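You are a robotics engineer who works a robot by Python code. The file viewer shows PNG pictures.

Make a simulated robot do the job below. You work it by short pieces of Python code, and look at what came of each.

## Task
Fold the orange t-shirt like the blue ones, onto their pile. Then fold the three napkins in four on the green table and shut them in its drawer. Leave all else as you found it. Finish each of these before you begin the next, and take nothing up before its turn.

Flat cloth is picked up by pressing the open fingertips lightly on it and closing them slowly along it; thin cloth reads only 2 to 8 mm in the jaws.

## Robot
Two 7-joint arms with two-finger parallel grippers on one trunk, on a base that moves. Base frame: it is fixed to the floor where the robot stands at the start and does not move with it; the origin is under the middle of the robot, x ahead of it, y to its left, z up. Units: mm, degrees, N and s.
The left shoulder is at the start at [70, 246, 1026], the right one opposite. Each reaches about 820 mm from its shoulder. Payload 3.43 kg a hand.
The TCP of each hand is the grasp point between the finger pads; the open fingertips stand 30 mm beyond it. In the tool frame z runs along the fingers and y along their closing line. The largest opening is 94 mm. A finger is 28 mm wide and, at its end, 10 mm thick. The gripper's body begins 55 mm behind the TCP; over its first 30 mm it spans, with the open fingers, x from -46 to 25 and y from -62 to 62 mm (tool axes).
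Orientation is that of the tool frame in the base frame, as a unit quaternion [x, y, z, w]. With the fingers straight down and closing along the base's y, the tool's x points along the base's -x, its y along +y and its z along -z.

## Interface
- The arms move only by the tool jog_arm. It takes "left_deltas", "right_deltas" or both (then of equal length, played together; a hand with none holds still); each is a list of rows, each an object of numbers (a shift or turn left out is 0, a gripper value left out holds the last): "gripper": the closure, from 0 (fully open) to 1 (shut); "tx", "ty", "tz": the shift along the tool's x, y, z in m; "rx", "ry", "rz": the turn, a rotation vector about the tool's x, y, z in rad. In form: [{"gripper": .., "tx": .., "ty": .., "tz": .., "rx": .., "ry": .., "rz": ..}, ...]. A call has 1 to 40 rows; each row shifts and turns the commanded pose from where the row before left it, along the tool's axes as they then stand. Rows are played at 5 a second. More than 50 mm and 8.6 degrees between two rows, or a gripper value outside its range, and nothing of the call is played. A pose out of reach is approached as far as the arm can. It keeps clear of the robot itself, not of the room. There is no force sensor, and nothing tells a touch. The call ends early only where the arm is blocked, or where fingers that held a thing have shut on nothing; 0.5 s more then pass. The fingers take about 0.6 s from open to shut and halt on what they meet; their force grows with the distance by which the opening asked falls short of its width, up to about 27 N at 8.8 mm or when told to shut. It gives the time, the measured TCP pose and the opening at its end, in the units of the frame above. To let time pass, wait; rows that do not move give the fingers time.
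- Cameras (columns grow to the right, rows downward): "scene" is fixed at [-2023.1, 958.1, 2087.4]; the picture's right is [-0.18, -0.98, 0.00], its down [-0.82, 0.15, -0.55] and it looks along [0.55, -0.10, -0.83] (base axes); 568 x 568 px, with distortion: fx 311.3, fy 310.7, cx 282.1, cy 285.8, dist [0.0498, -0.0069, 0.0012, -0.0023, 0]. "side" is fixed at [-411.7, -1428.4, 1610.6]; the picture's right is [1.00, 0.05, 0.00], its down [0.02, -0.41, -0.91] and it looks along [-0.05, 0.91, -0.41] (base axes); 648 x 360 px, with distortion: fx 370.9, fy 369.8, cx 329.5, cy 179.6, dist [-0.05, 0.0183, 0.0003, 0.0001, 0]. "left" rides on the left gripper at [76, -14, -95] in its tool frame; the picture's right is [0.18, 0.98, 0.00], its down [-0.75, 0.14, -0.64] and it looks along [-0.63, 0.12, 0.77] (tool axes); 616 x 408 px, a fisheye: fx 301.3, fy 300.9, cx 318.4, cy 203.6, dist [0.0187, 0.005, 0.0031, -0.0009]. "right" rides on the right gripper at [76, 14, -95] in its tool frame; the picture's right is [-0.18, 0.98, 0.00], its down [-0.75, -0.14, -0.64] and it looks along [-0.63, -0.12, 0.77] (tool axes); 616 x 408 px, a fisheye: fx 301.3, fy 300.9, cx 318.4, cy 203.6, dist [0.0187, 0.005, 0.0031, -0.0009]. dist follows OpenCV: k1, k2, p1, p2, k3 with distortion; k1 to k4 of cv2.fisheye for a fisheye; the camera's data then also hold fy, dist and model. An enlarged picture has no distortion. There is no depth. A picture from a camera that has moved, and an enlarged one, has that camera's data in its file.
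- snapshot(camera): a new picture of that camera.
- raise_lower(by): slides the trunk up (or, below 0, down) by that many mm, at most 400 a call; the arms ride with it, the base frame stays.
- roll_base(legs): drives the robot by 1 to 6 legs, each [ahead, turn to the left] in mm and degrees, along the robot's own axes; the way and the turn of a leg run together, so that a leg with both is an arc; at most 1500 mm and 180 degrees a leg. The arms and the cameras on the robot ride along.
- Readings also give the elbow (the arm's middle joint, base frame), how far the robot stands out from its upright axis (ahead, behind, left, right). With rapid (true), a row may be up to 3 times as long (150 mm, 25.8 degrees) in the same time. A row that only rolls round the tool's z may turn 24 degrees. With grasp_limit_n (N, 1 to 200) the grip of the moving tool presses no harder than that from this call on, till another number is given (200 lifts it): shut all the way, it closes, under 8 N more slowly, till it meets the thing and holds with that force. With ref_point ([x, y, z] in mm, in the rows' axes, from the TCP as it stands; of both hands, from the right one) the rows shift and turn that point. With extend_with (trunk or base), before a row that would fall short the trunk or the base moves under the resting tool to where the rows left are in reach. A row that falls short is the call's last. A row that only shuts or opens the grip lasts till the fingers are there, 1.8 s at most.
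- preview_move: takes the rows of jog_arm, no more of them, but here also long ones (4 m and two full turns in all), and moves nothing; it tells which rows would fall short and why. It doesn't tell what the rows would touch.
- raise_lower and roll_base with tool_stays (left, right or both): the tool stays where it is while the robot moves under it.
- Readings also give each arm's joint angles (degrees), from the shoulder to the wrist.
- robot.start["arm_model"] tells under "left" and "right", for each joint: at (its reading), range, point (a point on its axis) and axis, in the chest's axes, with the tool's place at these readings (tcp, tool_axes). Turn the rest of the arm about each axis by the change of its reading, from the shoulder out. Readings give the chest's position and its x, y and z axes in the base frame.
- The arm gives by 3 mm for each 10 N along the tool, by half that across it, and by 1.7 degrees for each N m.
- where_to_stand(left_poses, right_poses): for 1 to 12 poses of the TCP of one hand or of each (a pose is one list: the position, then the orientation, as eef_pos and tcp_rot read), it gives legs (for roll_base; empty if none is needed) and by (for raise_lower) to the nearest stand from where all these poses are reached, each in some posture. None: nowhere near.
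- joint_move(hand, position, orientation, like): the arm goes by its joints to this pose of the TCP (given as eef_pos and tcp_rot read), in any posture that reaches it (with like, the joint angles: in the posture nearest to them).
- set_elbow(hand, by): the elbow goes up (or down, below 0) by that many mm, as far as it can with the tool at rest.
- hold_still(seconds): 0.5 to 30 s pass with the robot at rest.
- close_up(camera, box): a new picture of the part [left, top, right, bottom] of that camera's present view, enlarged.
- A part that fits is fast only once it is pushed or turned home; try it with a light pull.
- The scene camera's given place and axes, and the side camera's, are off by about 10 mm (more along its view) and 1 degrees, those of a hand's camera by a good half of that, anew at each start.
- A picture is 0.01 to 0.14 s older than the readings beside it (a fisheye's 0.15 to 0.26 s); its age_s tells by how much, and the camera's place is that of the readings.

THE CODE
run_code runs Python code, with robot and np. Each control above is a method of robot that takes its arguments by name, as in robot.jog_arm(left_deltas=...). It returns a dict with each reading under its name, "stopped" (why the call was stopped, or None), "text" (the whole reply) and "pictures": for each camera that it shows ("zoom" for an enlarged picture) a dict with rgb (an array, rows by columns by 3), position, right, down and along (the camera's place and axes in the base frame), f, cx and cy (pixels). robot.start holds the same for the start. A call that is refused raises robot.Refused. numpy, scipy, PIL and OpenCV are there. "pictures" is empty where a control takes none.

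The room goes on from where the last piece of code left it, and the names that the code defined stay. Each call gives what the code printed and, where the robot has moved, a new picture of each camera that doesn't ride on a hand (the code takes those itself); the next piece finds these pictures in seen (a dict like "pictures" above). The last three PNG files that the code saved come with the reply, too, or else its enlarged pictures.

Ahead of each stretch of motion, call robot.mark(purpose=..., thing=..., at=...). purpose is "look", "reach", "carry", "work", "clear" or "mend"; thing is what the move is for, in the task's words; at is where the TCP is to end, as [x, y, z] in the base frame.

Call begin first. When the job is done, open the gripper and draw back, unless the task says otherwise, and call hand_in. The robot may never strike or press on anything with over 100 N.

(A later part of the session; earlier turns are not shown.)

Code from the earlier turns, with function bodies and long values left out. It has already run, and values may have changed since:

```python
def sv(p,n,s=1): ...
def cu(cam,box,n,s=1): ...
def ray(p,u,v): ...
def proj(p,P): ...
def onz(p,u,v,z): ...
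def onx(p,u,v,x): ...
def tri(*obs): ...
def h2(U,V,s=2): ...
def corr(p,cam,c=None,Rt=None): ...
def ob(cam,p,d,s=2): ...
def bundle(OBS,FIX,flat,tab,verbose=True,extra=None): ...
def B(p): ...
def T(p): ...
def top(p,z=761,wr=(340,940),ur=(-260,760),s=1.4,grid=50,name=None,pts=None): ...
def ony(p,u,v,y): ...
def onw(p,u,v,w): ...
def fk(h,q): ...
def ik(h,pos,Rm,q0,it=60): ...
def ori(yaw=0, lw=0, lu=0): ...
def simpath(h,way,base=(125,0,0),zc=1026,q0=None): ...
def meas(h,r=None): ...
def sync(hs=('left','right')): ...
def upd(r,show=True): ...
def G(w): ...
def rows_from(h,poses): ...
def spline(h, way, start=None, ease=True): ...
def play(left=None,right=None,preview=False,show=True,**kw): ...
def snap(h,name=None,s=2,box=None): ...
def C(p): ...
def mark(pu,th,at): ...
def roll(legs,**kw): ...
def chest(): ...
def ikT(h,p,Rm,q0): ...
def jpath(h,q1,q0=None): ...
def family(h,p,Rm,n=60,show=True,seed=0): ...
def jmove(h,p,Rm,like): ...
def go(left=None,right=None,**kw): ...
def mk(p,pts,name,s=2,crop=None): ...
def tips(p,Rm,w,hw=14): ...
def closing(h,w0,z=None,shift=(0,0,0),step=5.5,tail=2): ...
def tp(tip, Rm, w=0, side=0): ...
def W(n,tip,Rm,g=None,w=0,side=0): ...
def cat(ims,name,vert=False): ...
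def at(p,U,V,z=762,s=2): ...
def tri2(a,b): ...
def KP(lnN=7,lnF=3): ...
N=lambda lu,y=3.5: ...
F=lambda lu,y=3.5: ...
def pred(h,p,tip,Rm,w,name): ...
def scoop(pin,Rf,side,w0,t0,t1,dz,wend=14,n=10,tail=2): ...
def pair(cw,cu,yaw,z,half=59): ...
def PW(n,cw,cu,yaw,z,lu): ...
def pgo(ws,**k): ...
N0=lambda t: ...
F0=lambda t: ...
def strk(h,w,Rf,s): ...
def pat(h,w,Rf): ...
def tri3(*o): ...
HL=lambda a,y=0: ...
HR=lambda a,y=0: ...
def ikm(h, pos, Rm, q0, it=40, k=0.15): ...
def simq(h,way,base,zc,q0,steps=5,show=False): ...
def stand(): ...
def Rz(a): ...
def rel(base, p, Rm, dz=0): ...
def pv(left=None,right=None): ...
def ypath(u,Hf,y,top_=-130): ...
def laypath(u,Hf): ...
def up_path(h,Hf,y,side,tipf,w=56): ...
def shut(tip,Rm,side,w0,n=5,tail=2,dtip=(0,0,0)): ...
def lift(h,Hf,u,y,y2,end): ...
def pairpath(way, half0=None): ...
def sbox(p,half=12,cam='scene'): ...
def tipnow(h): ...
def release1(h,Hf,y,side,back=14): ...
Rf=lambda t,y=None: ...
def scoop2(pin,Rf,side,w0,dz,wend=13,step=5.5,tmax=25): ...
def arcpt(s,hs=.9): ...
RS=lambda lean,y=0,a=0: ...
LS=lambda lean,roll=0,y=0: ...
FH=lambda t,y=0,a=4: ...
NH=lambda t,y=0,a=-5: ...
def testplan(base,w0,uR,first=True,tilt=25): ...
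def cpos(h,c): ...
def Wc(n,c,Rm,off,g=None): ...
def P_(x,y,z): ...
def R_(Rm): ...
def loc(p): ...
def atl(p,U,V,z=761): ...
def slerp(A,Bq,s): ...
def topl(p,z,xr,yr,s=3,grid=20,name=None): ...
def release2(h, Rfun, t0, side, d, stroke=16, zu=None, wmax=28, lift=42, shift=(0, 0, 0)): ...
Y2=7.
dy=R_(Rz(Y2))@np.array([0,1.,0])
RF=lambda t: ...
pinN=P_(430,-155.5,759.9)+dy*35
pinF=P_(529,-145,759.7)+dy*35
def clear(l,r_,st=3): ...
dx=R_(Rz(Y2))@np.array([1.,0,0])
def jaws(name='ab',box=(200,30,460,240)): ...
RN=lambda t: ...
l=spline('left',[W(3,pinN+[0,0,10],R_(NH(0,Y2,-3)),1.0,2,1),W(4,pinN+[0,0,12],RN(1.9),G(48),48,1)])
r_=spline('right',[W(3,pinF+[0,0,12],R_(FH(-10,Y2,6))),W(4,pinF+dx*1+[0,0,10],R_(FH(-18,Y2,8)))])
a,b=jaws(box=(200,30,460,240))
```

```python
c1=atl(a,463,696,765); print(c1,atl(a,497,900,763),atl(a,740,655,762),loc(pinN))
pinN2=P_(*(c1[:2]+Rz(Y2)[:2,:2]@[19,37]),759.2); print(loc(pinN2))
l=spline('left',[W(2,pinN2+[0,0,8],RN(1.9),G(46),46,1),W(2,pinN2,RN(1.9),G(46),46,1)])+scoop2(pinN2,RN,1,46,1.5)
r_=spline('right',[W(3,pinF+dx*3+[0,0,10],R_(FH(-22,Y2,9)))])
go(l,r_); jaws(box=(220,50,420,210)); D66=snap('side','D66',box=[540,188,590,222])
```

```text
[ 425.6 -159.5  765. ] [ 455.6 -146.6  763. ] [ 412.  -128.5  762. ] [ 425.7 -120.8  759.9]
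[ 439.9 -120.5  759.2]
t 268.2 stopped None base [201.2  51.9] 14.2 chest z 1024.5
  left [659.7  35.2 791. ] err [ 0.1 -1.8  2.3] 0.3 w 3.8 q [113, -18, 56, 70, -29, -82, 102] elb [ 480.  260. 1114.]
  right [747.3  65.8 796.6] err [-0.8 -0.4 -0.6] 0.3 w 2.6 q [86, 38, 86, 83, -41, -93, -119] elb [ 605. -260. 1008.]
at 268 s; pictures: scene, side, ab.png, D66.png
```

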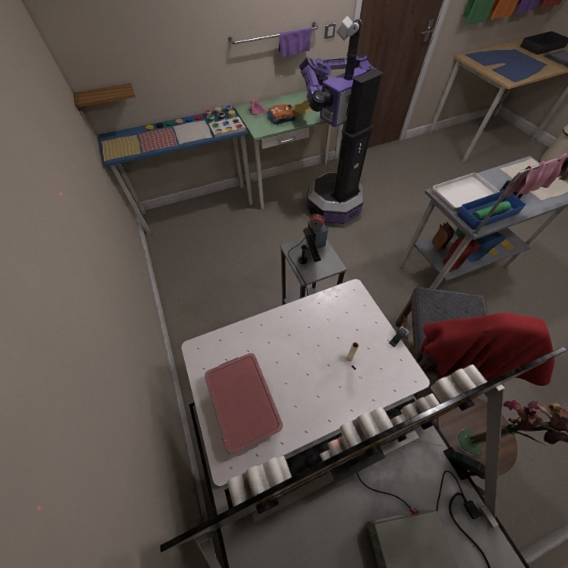

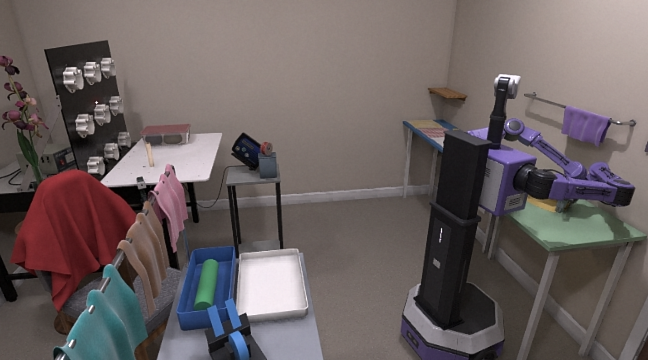

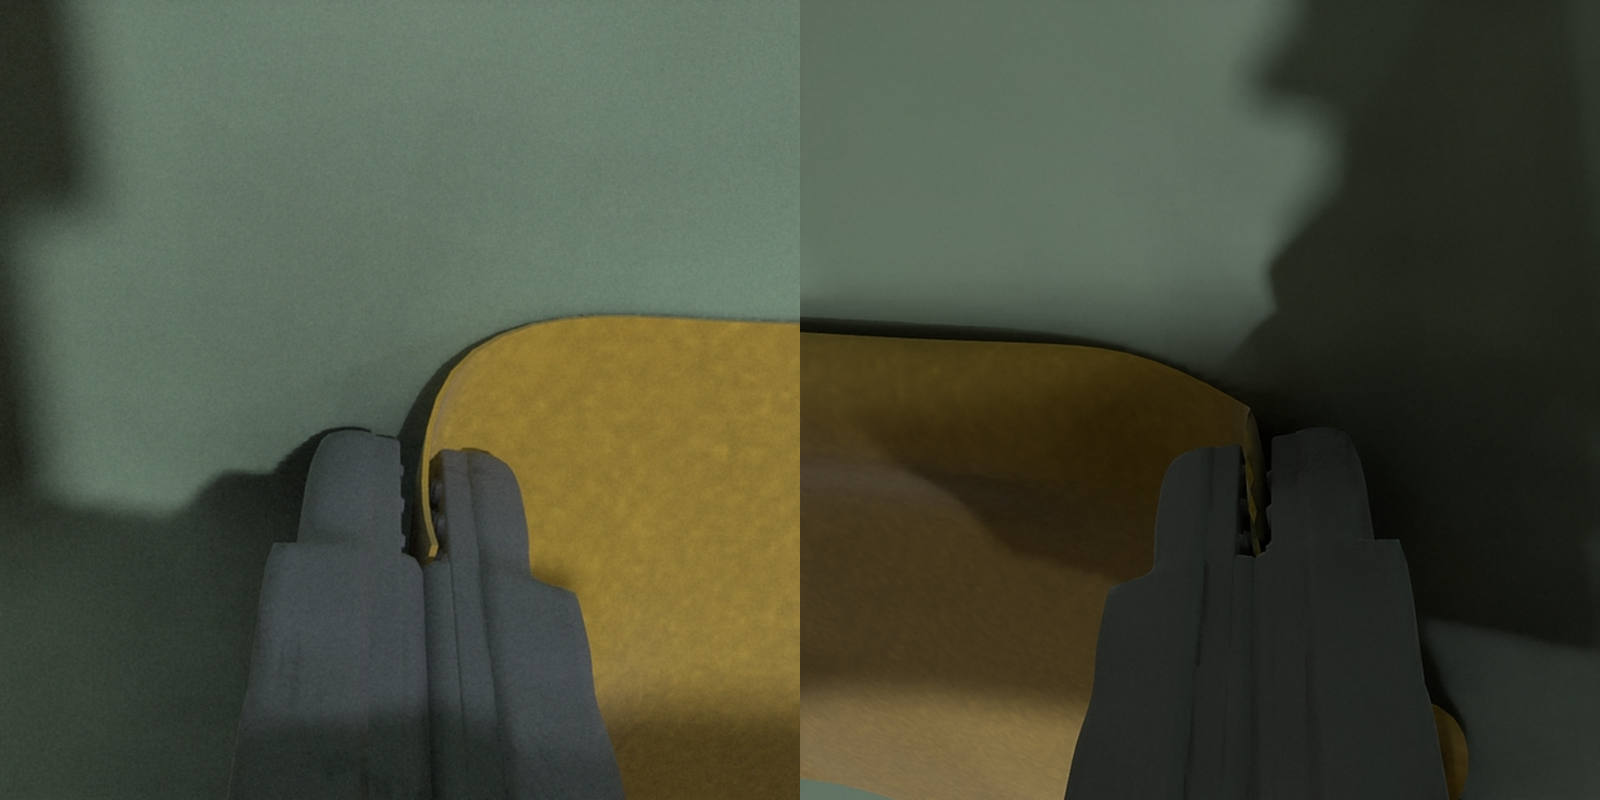

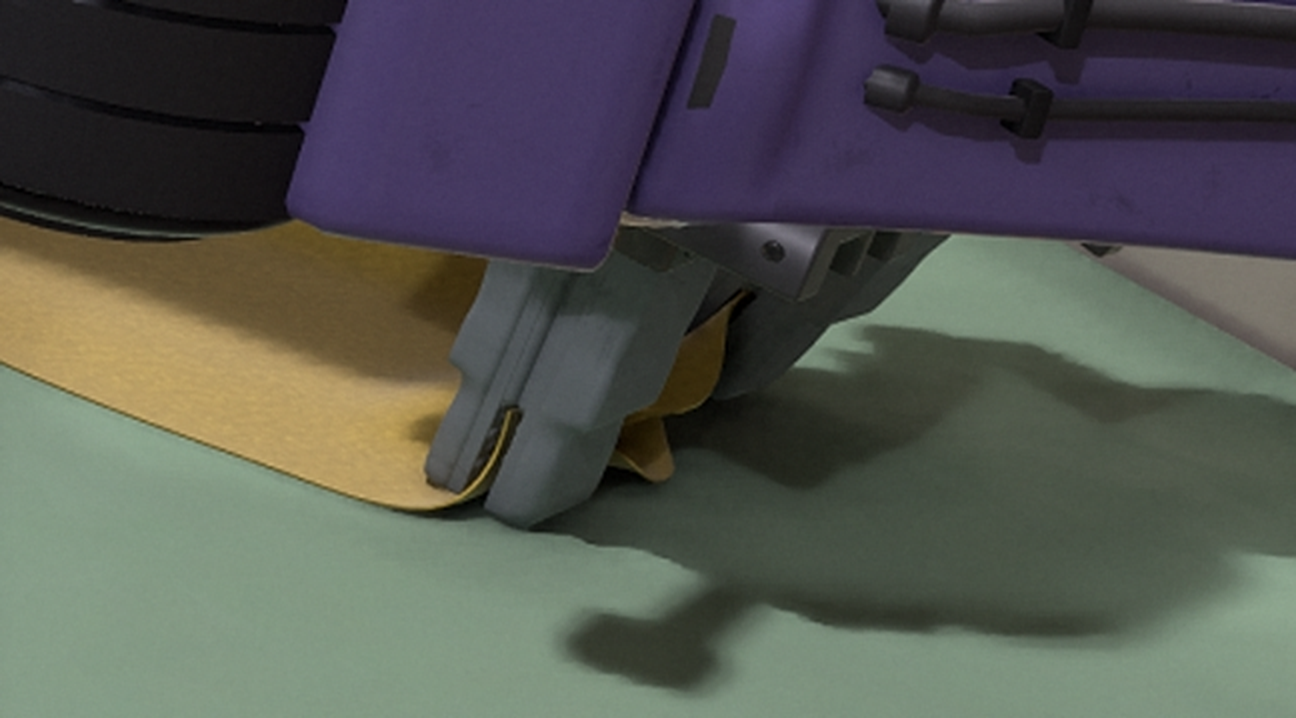

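```python
sN=tipnow('left'); sF=tipnow('right'); sN[2]=sF[2]=761
eN=P_(423,78.5,768); eF=P_(513.5,95,768)
def arc(a,b,s,hs=.88):
    r=np.linalg.norm((b-a)[:2])/2; t=np.pi*s; q=a+(b-a)*(1-np.cos(t))/2; q[2]+=hs*r*np.sin(t); return q
def foldway(tN,tF,aN,aF,upto=None):
    S=[(3,.14,.0),(3,.32,.2),(3,.5,.45),(3,.68,.7),(3,.84,.9),(3,1,1)]
    Lw=[W(n,arc(sN,eN,s)+[0,0,6*k],R_(NH(tN*k,Y2,-6+(aN+6)*k))) for n,s,k in S]
    Rw=[W(n,arc(sF,eF,s)+[0,0,6*k],R_(FH(-12+(tF+12)*k,Y2,6+(aF-6)*k))) for n,s,k in S]
    return Lw,Rw
for prm in[(20,15,-14,0),(20,10,-14,2),(20,5,-16,2),(20,0,-14,4)]:
    Lw,Rw=foldway(*prm); l=spline('left',Lw); r_=spline('right',Rw); t=pv(l,r_)['text']; print(prm,t[:200])
    if 'short' not in t: break
```

```text
(20, 15, -14, 0) every row is in reach
at 268 s; pictures: scene, side
```

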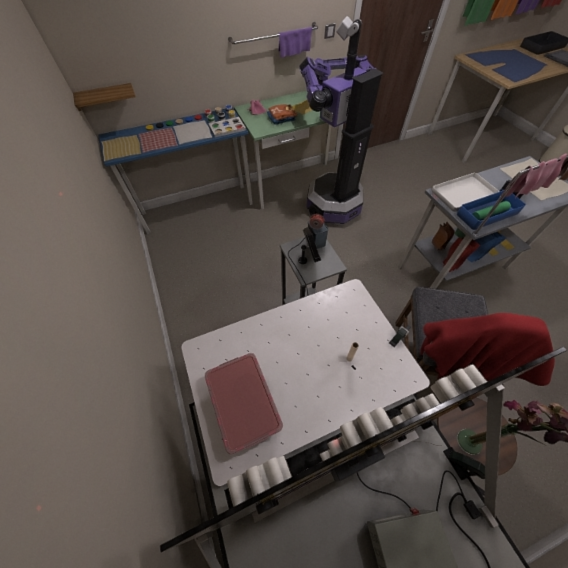

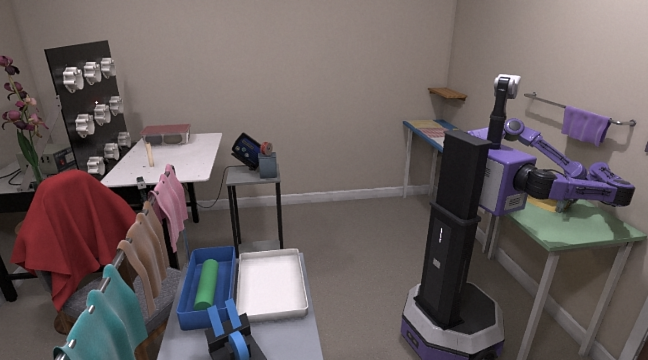

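```python
mark('work','yellow napkin',(arc(sN,eN,.68)+arc(sF,eF,.68))/2+[0,0,30])
go(spline('left',Lw[:4]),spline('right',Rw[:4]))
L67=snap('left','L67'); R67=snap('right','R67'); D67=snap('side','D67',box=[520,170,590,220])
```

```text
t 271.2 stopped None base [201.2  51.9] 14.2 chest z 1024.3
  left [599.  189.9 874.9] err [-0.2 -1.8  0.5] 0.1 w 1.9 q [136, 27, 52, 123, -58, -54, 104] elb [ 373.  463. 1206.]
  right [689.  227.4 876.1] err [-1.1 -1.  -0.5] 0.4 w 2.6 q [105, 0, 76, 67, -38, -110, -87] elb [ 594.  -71. 1093.]
at 272 s; pictures: scene, side, L67.png, R67.png, D67.png
```

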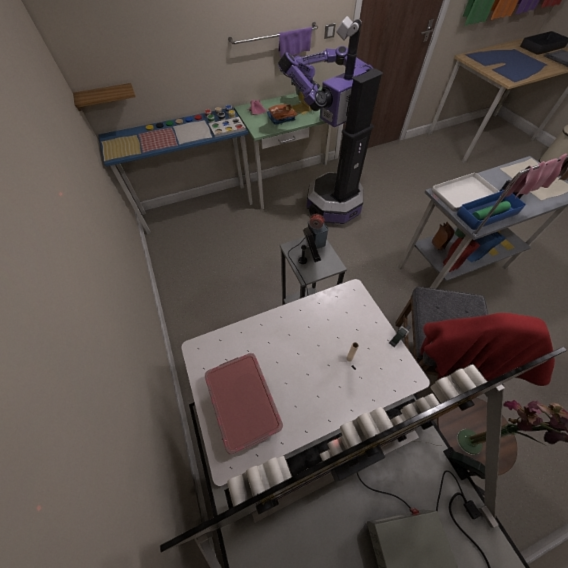

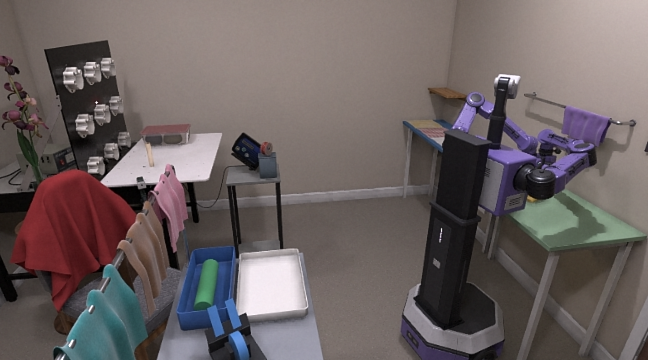

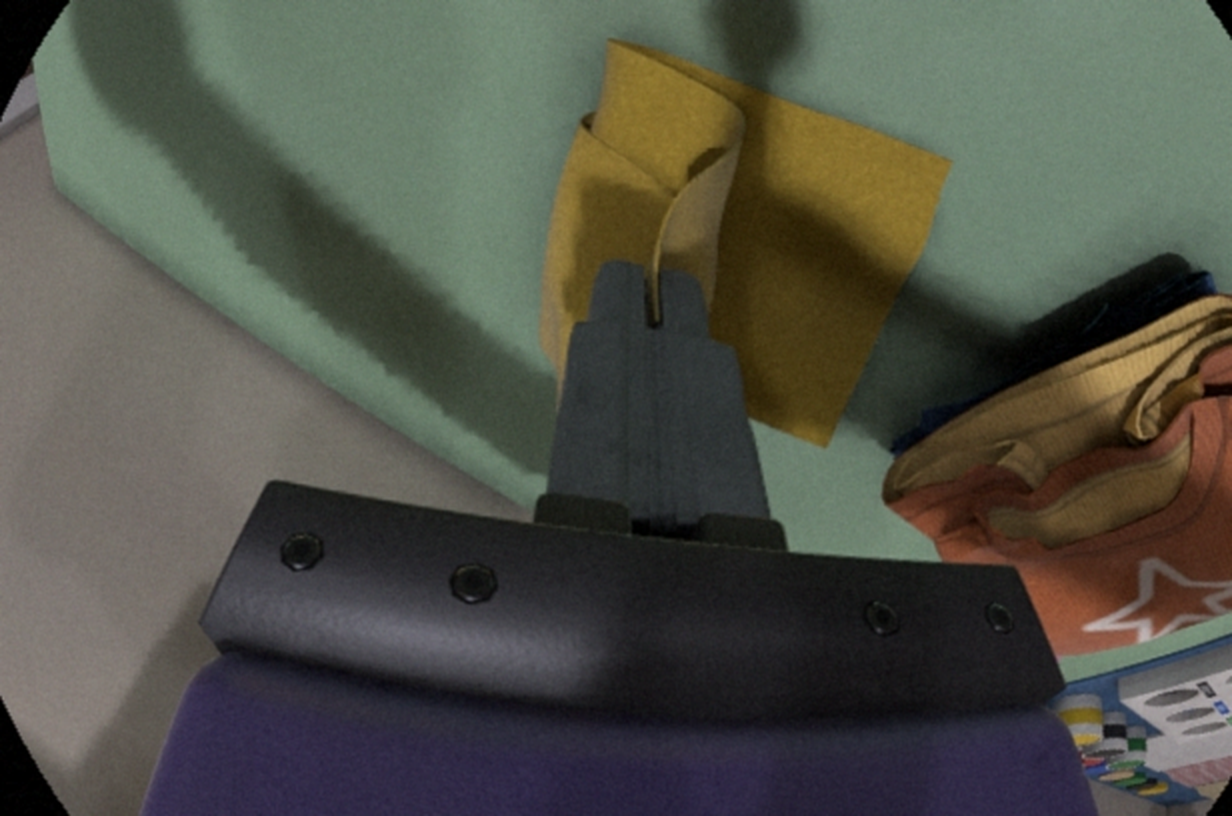

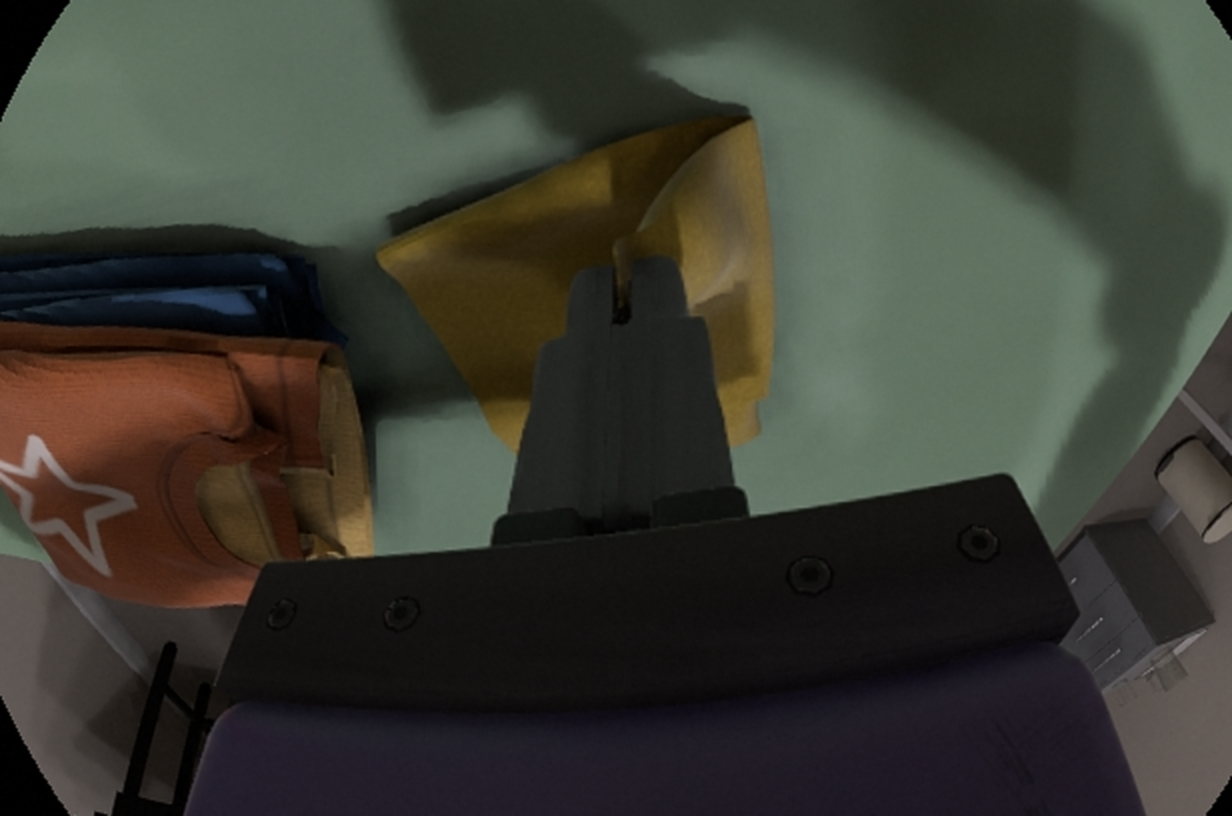

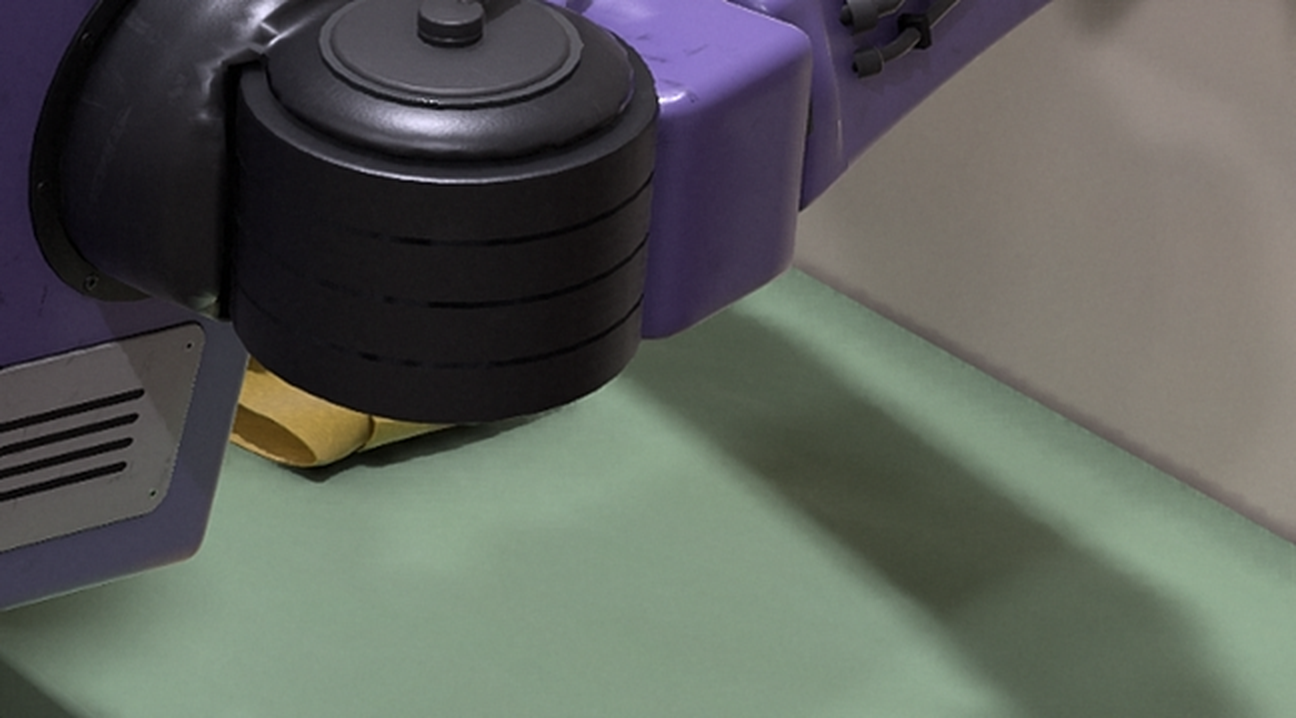

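```python
a=snap('left','a',box=[240,10,420,190]); b=snap('scene','b',box=sbox(P_(460,0,800),13))
print(atl(L67,951,161,762),atl(L67,827,448,775),atl(R67,378,255,775),atl(L67,610,40,770),atl(L67,583,120,772),atl(R67,755,118,775))
```

```text
[381.6 100.7 762. ] [516. 132. 775.] [509.9 132.  775. ] [392.6 -13.4 770. ] [422.  -13.6 772. ] [542.4  -4.  775. ]
at 272 s; pictures: a.png, b.png
```

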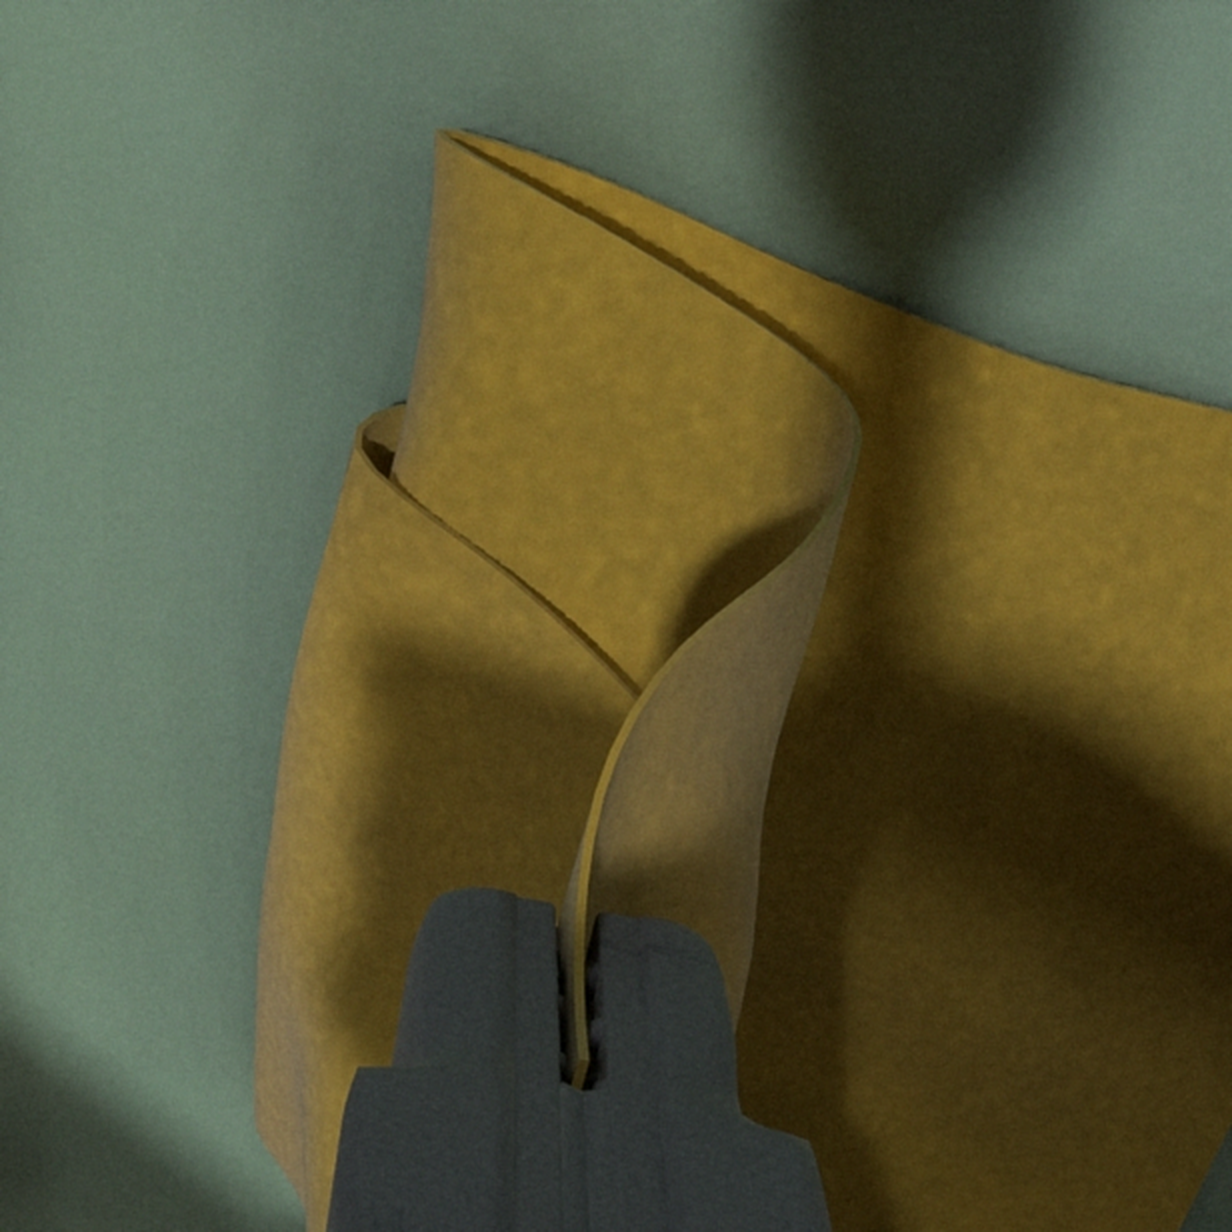

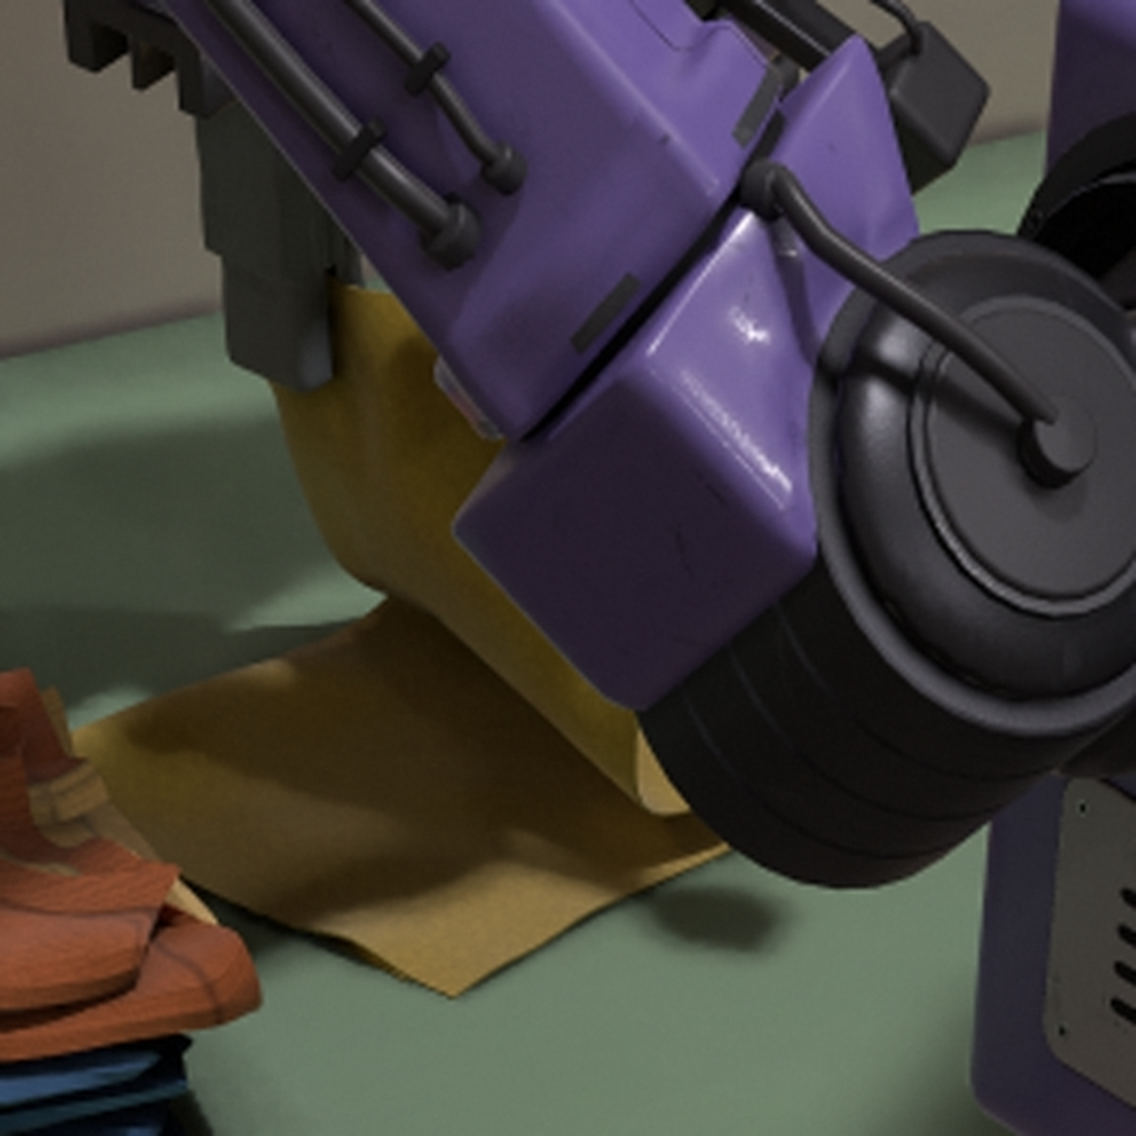

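```python
Y3=11.
eN=P_(418,74,774); eF=P_(506,95,777)
mark('work','yellow napkin',(eN+eF)/2+[0,0,30])
l=spline('left',[W(3,P_(423,52,812),R_(NH(17,9,-13))),W(3,P_(419,70,788),R_(NH(20,Y3,-13))),W(2,eN,R_(NH(20,Y3,-13)))])
r_=spline('right',[W(3,P_(511,72,815),R_(FH(11,9,1))),W(3,P_(507,91,791),R_(FH(14,Y3,1))),W(2,eF,R_(FH(15,Y3,1)))])
go(l,r_); L68=snap('left','L68'); R68=snap('right','R68')
```

```text
t 273.8 stopped None base [201.1  51.9] 14.2 chest z 1024.0
  left [577.1 231.3 801.2] err [-0.8 -1.  -0.3] 0.2 w 1.9 q [133, 33, 39, 132, -89, -38, 118] elb [ 367.  495. 1179.]
  right [664.5 275.1 807.5] err [-1.1 -0.3  1.5] 0.1 w 2.6 q [98, -17, 71, 52, -43, -111, -88] elb [ 562.    1. 1050.]
at 274 s; pictures: scene, side, L68.png, R68.png
```

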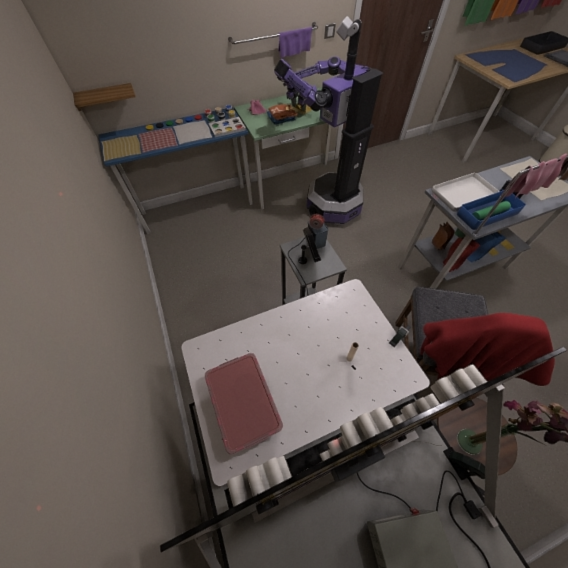

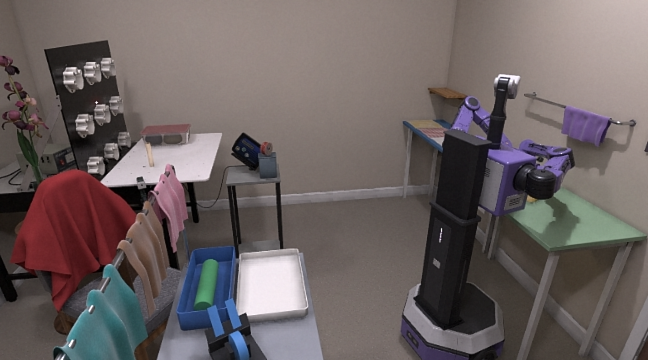

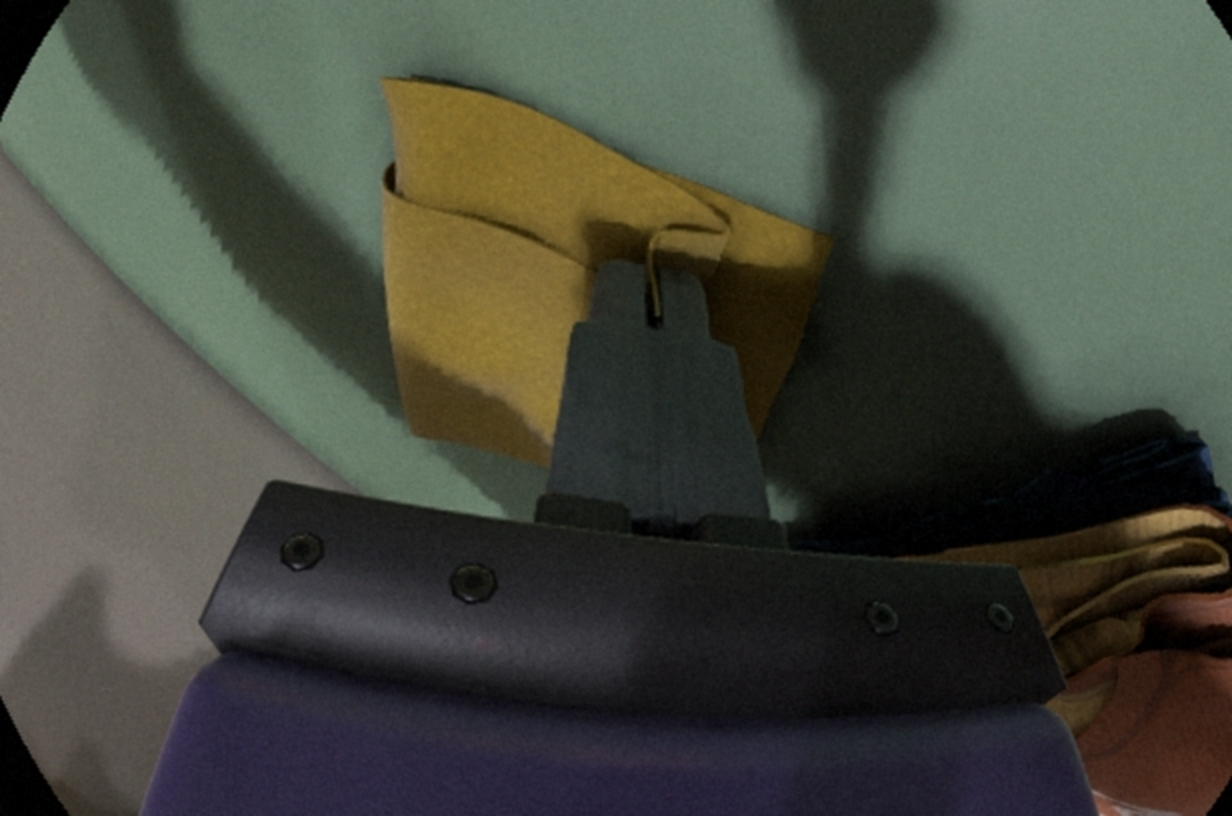

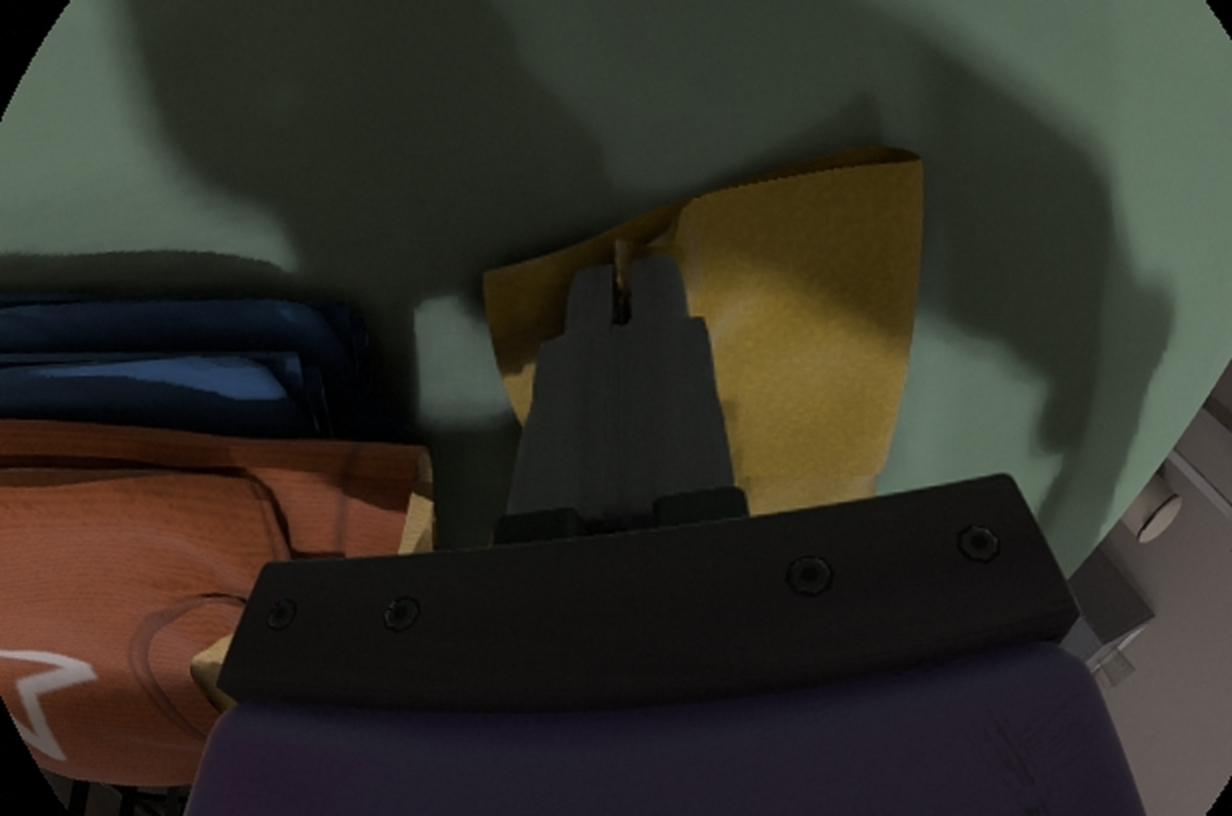

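```python
mark('mend','yellow napkin',(eN+eF)/2+[0,0,30])
d3=R_(Rz(11.5))@np.array([0,1.,0]); bN=P_(418.5,68,0); bF=P_(506,93,0)
S=[(3,-28,812,.8),(3,-75,838,.4),(3,-114,832,.1),(3,-80,836,.4),(3,-40,818,.75),(3,-10,790,1),(2,0,773,1)]
l=spline('left',[W(n,bN+d3*s+[0,0,z],R_(NH(20*k,Y3,-9-4*k))) for n,s,z,k in S])
r_=spline('right',[W(n,bF+d3*s+[0,0,z+3],R_(FH(-8+23*k,Y3,4-3*k))) for n,s,z,k in S])
go(l,r_); L69=snap('left','L69'); R69=snap('right','R69')
```

```text
t 278.2 stopped None base [201.2  51.9] 14.2 chest z 1023.9
  left [579.4 226.2 800.3] err [-0.4 -0.5 -0.2] 0.2 w 1.9 q [134, 31, 39, 131, -88, -36, 119] elb [ 372.  485. 1185.]
  right [664.9 272.9 806.7] err [-1.2 -0.5  1.7] 0.3 w 2.6 q [98, -16, 70, 53, -42, -111, -88] elb [ 562.    0. 1051.]
at 278 s; pictures: scene, side, L69.png, R69.png
```

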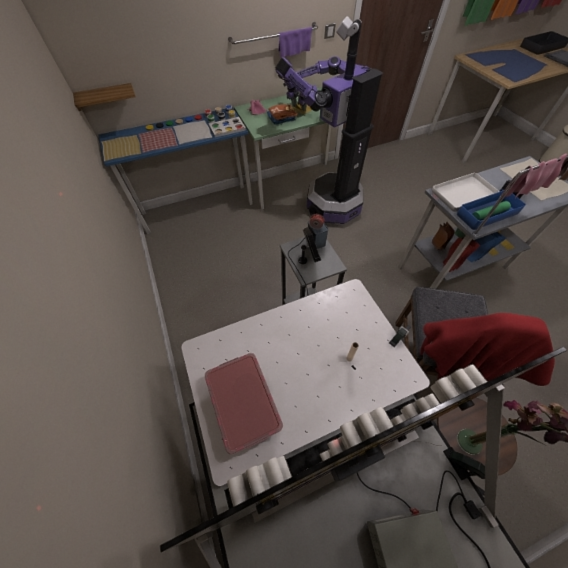

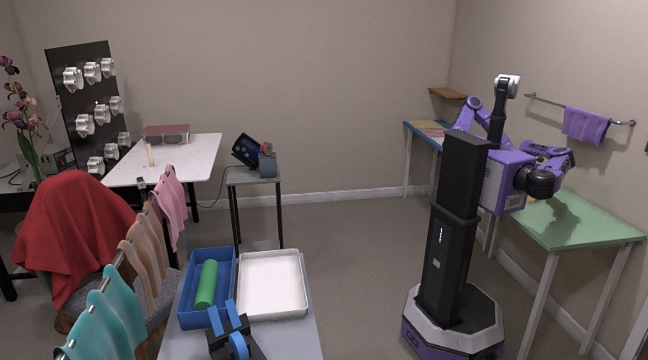

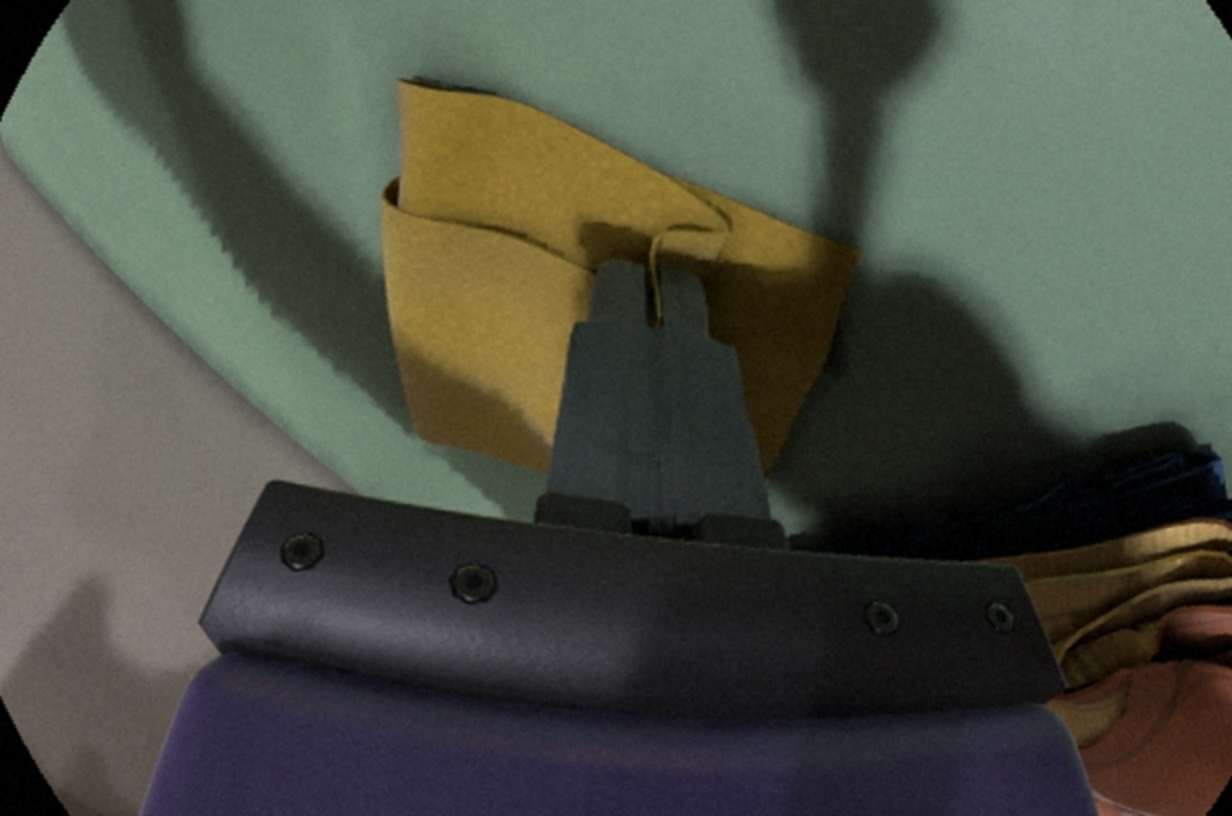

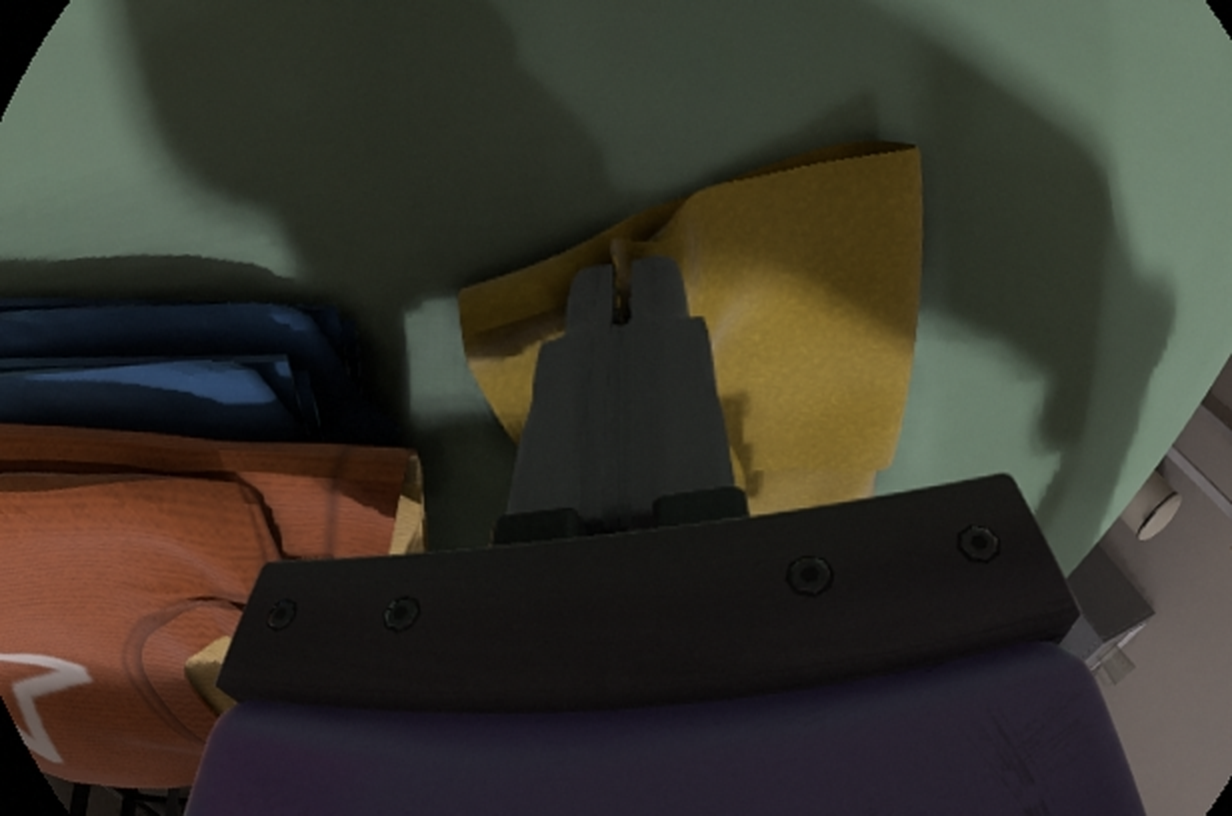

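```python
print('near corner',atl(L69,859,252,762),'pleat',atl(L69,731,225,768),'fold',atl(L69,400,79,770),atl(L69,386,195,772))
print('far corner',atl(R69,460,290,772),'fold far',atl(R69,918,147,778))
jaws(box=(240,60,440,200))
```

```text
near corner [377.9 100.2 762. ] pleat [386.2  74.  768. ] fold [392.7 -10.6 770. ] [427.7  -9.5 772. ]
far corner [514.1 133.3 772. ] fold far [544.5  16.8 778. ]
at 278 s; pictures: ab.png
```

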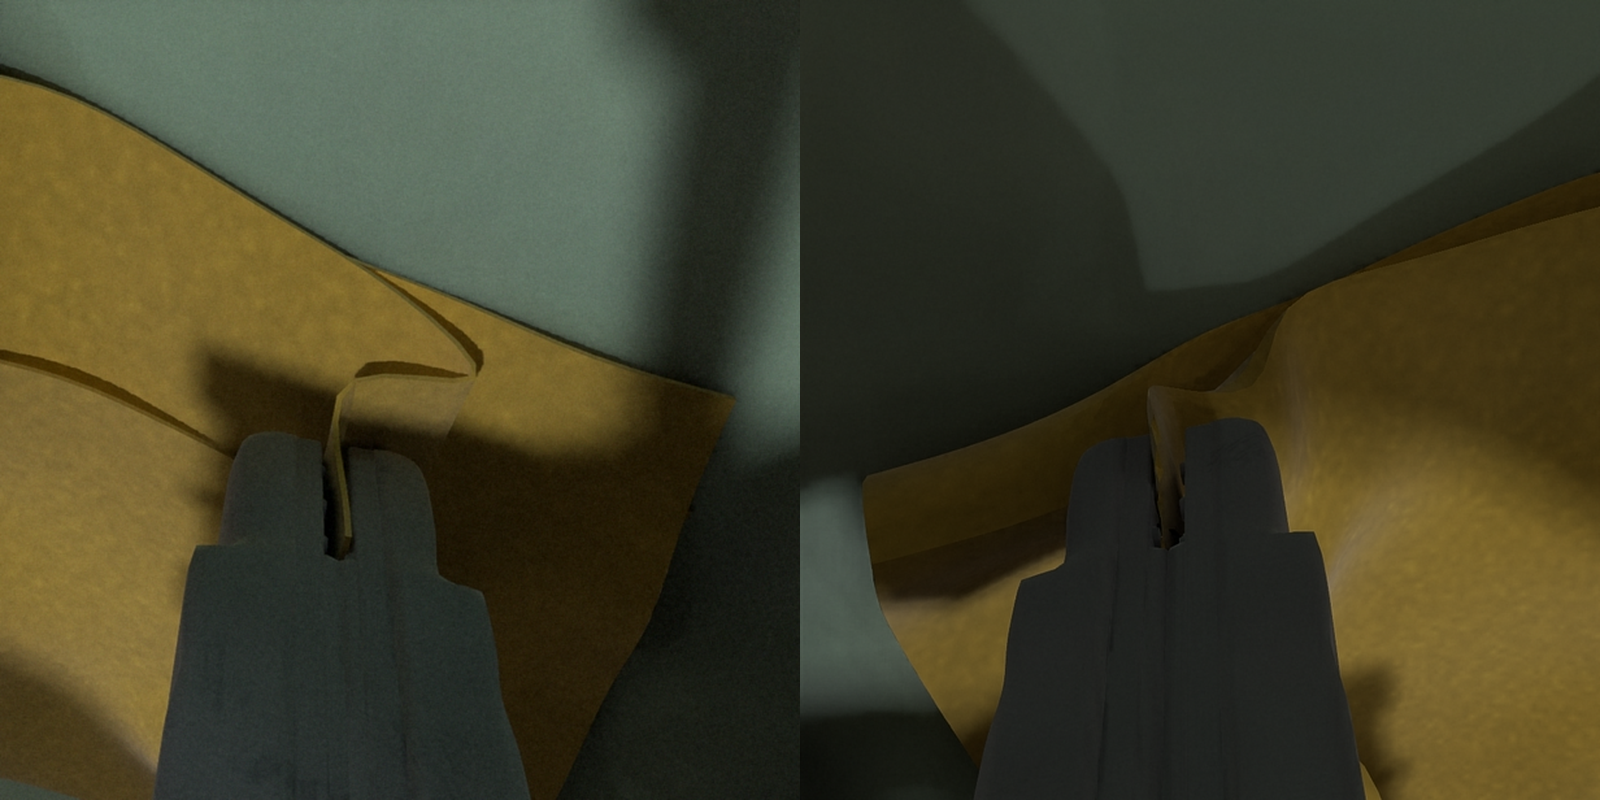

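```python
mark('clear','yellow napkin',(eN+eF)/2+[0,0,75])
tN=tipnow('left')
l=spline('left',[W(2,tN-d3*14+[0,0,9],R_(NH(20,Y3,-12))),W(2,tN-d3*22+[0,0,1],R_(NH(20,Y3,-11)))])
go(l); a=snap('left','a',box=[180,20,460,230])
l=release2('left',lambda t:R_(NH(t,Y3,-8)),20,-1,d3,30,772,34,lift=50)
r_=release2('right',lambda t:R_(FH(t,Y3,3)),15,1,d3,14,779,26,lift=50)
go(l,r_); L70=snap('left','L70'); R70=snap('right','R70')
```

```text
t 279.4 stopped None base [201.2  51.9] 14.2 chest z 1023.3
  left [589.9 206.5 802.4] err [-0.4 -0.8  0.7] 0.3 w 1.9 q [131, 28, 42, 128, -82, -37, 116] elb [ 386.  472. 1183.]
  right [664.6 272.8 806.4] err [-1.4 -0.6  1.4] 0.3 w 2.6 q [98, -16, 70, 53, -42, -111, -88] elb [ 563.    0. 1051.]
t 282.0 stopped None base [201.2  51.9] 14.2 chest z 1023.4
  left [574.7 242.1 852.1] err [-0.1 -1.   0.4] 0.2 w 36.8 q [140, 24, 46, 123, -49, -64, 104] elb [ 369.  451. 1218.]
  right [657.5 293.  859.6] err [-0.4  0.   0.6] 0.2 w 29.4 q [100, -10, 80, 57, -39, -106, -92] elb [ 577.  -26. 1066.]
at 282 s; pictures: scene, side, a.png, L70.png, R70.png
```

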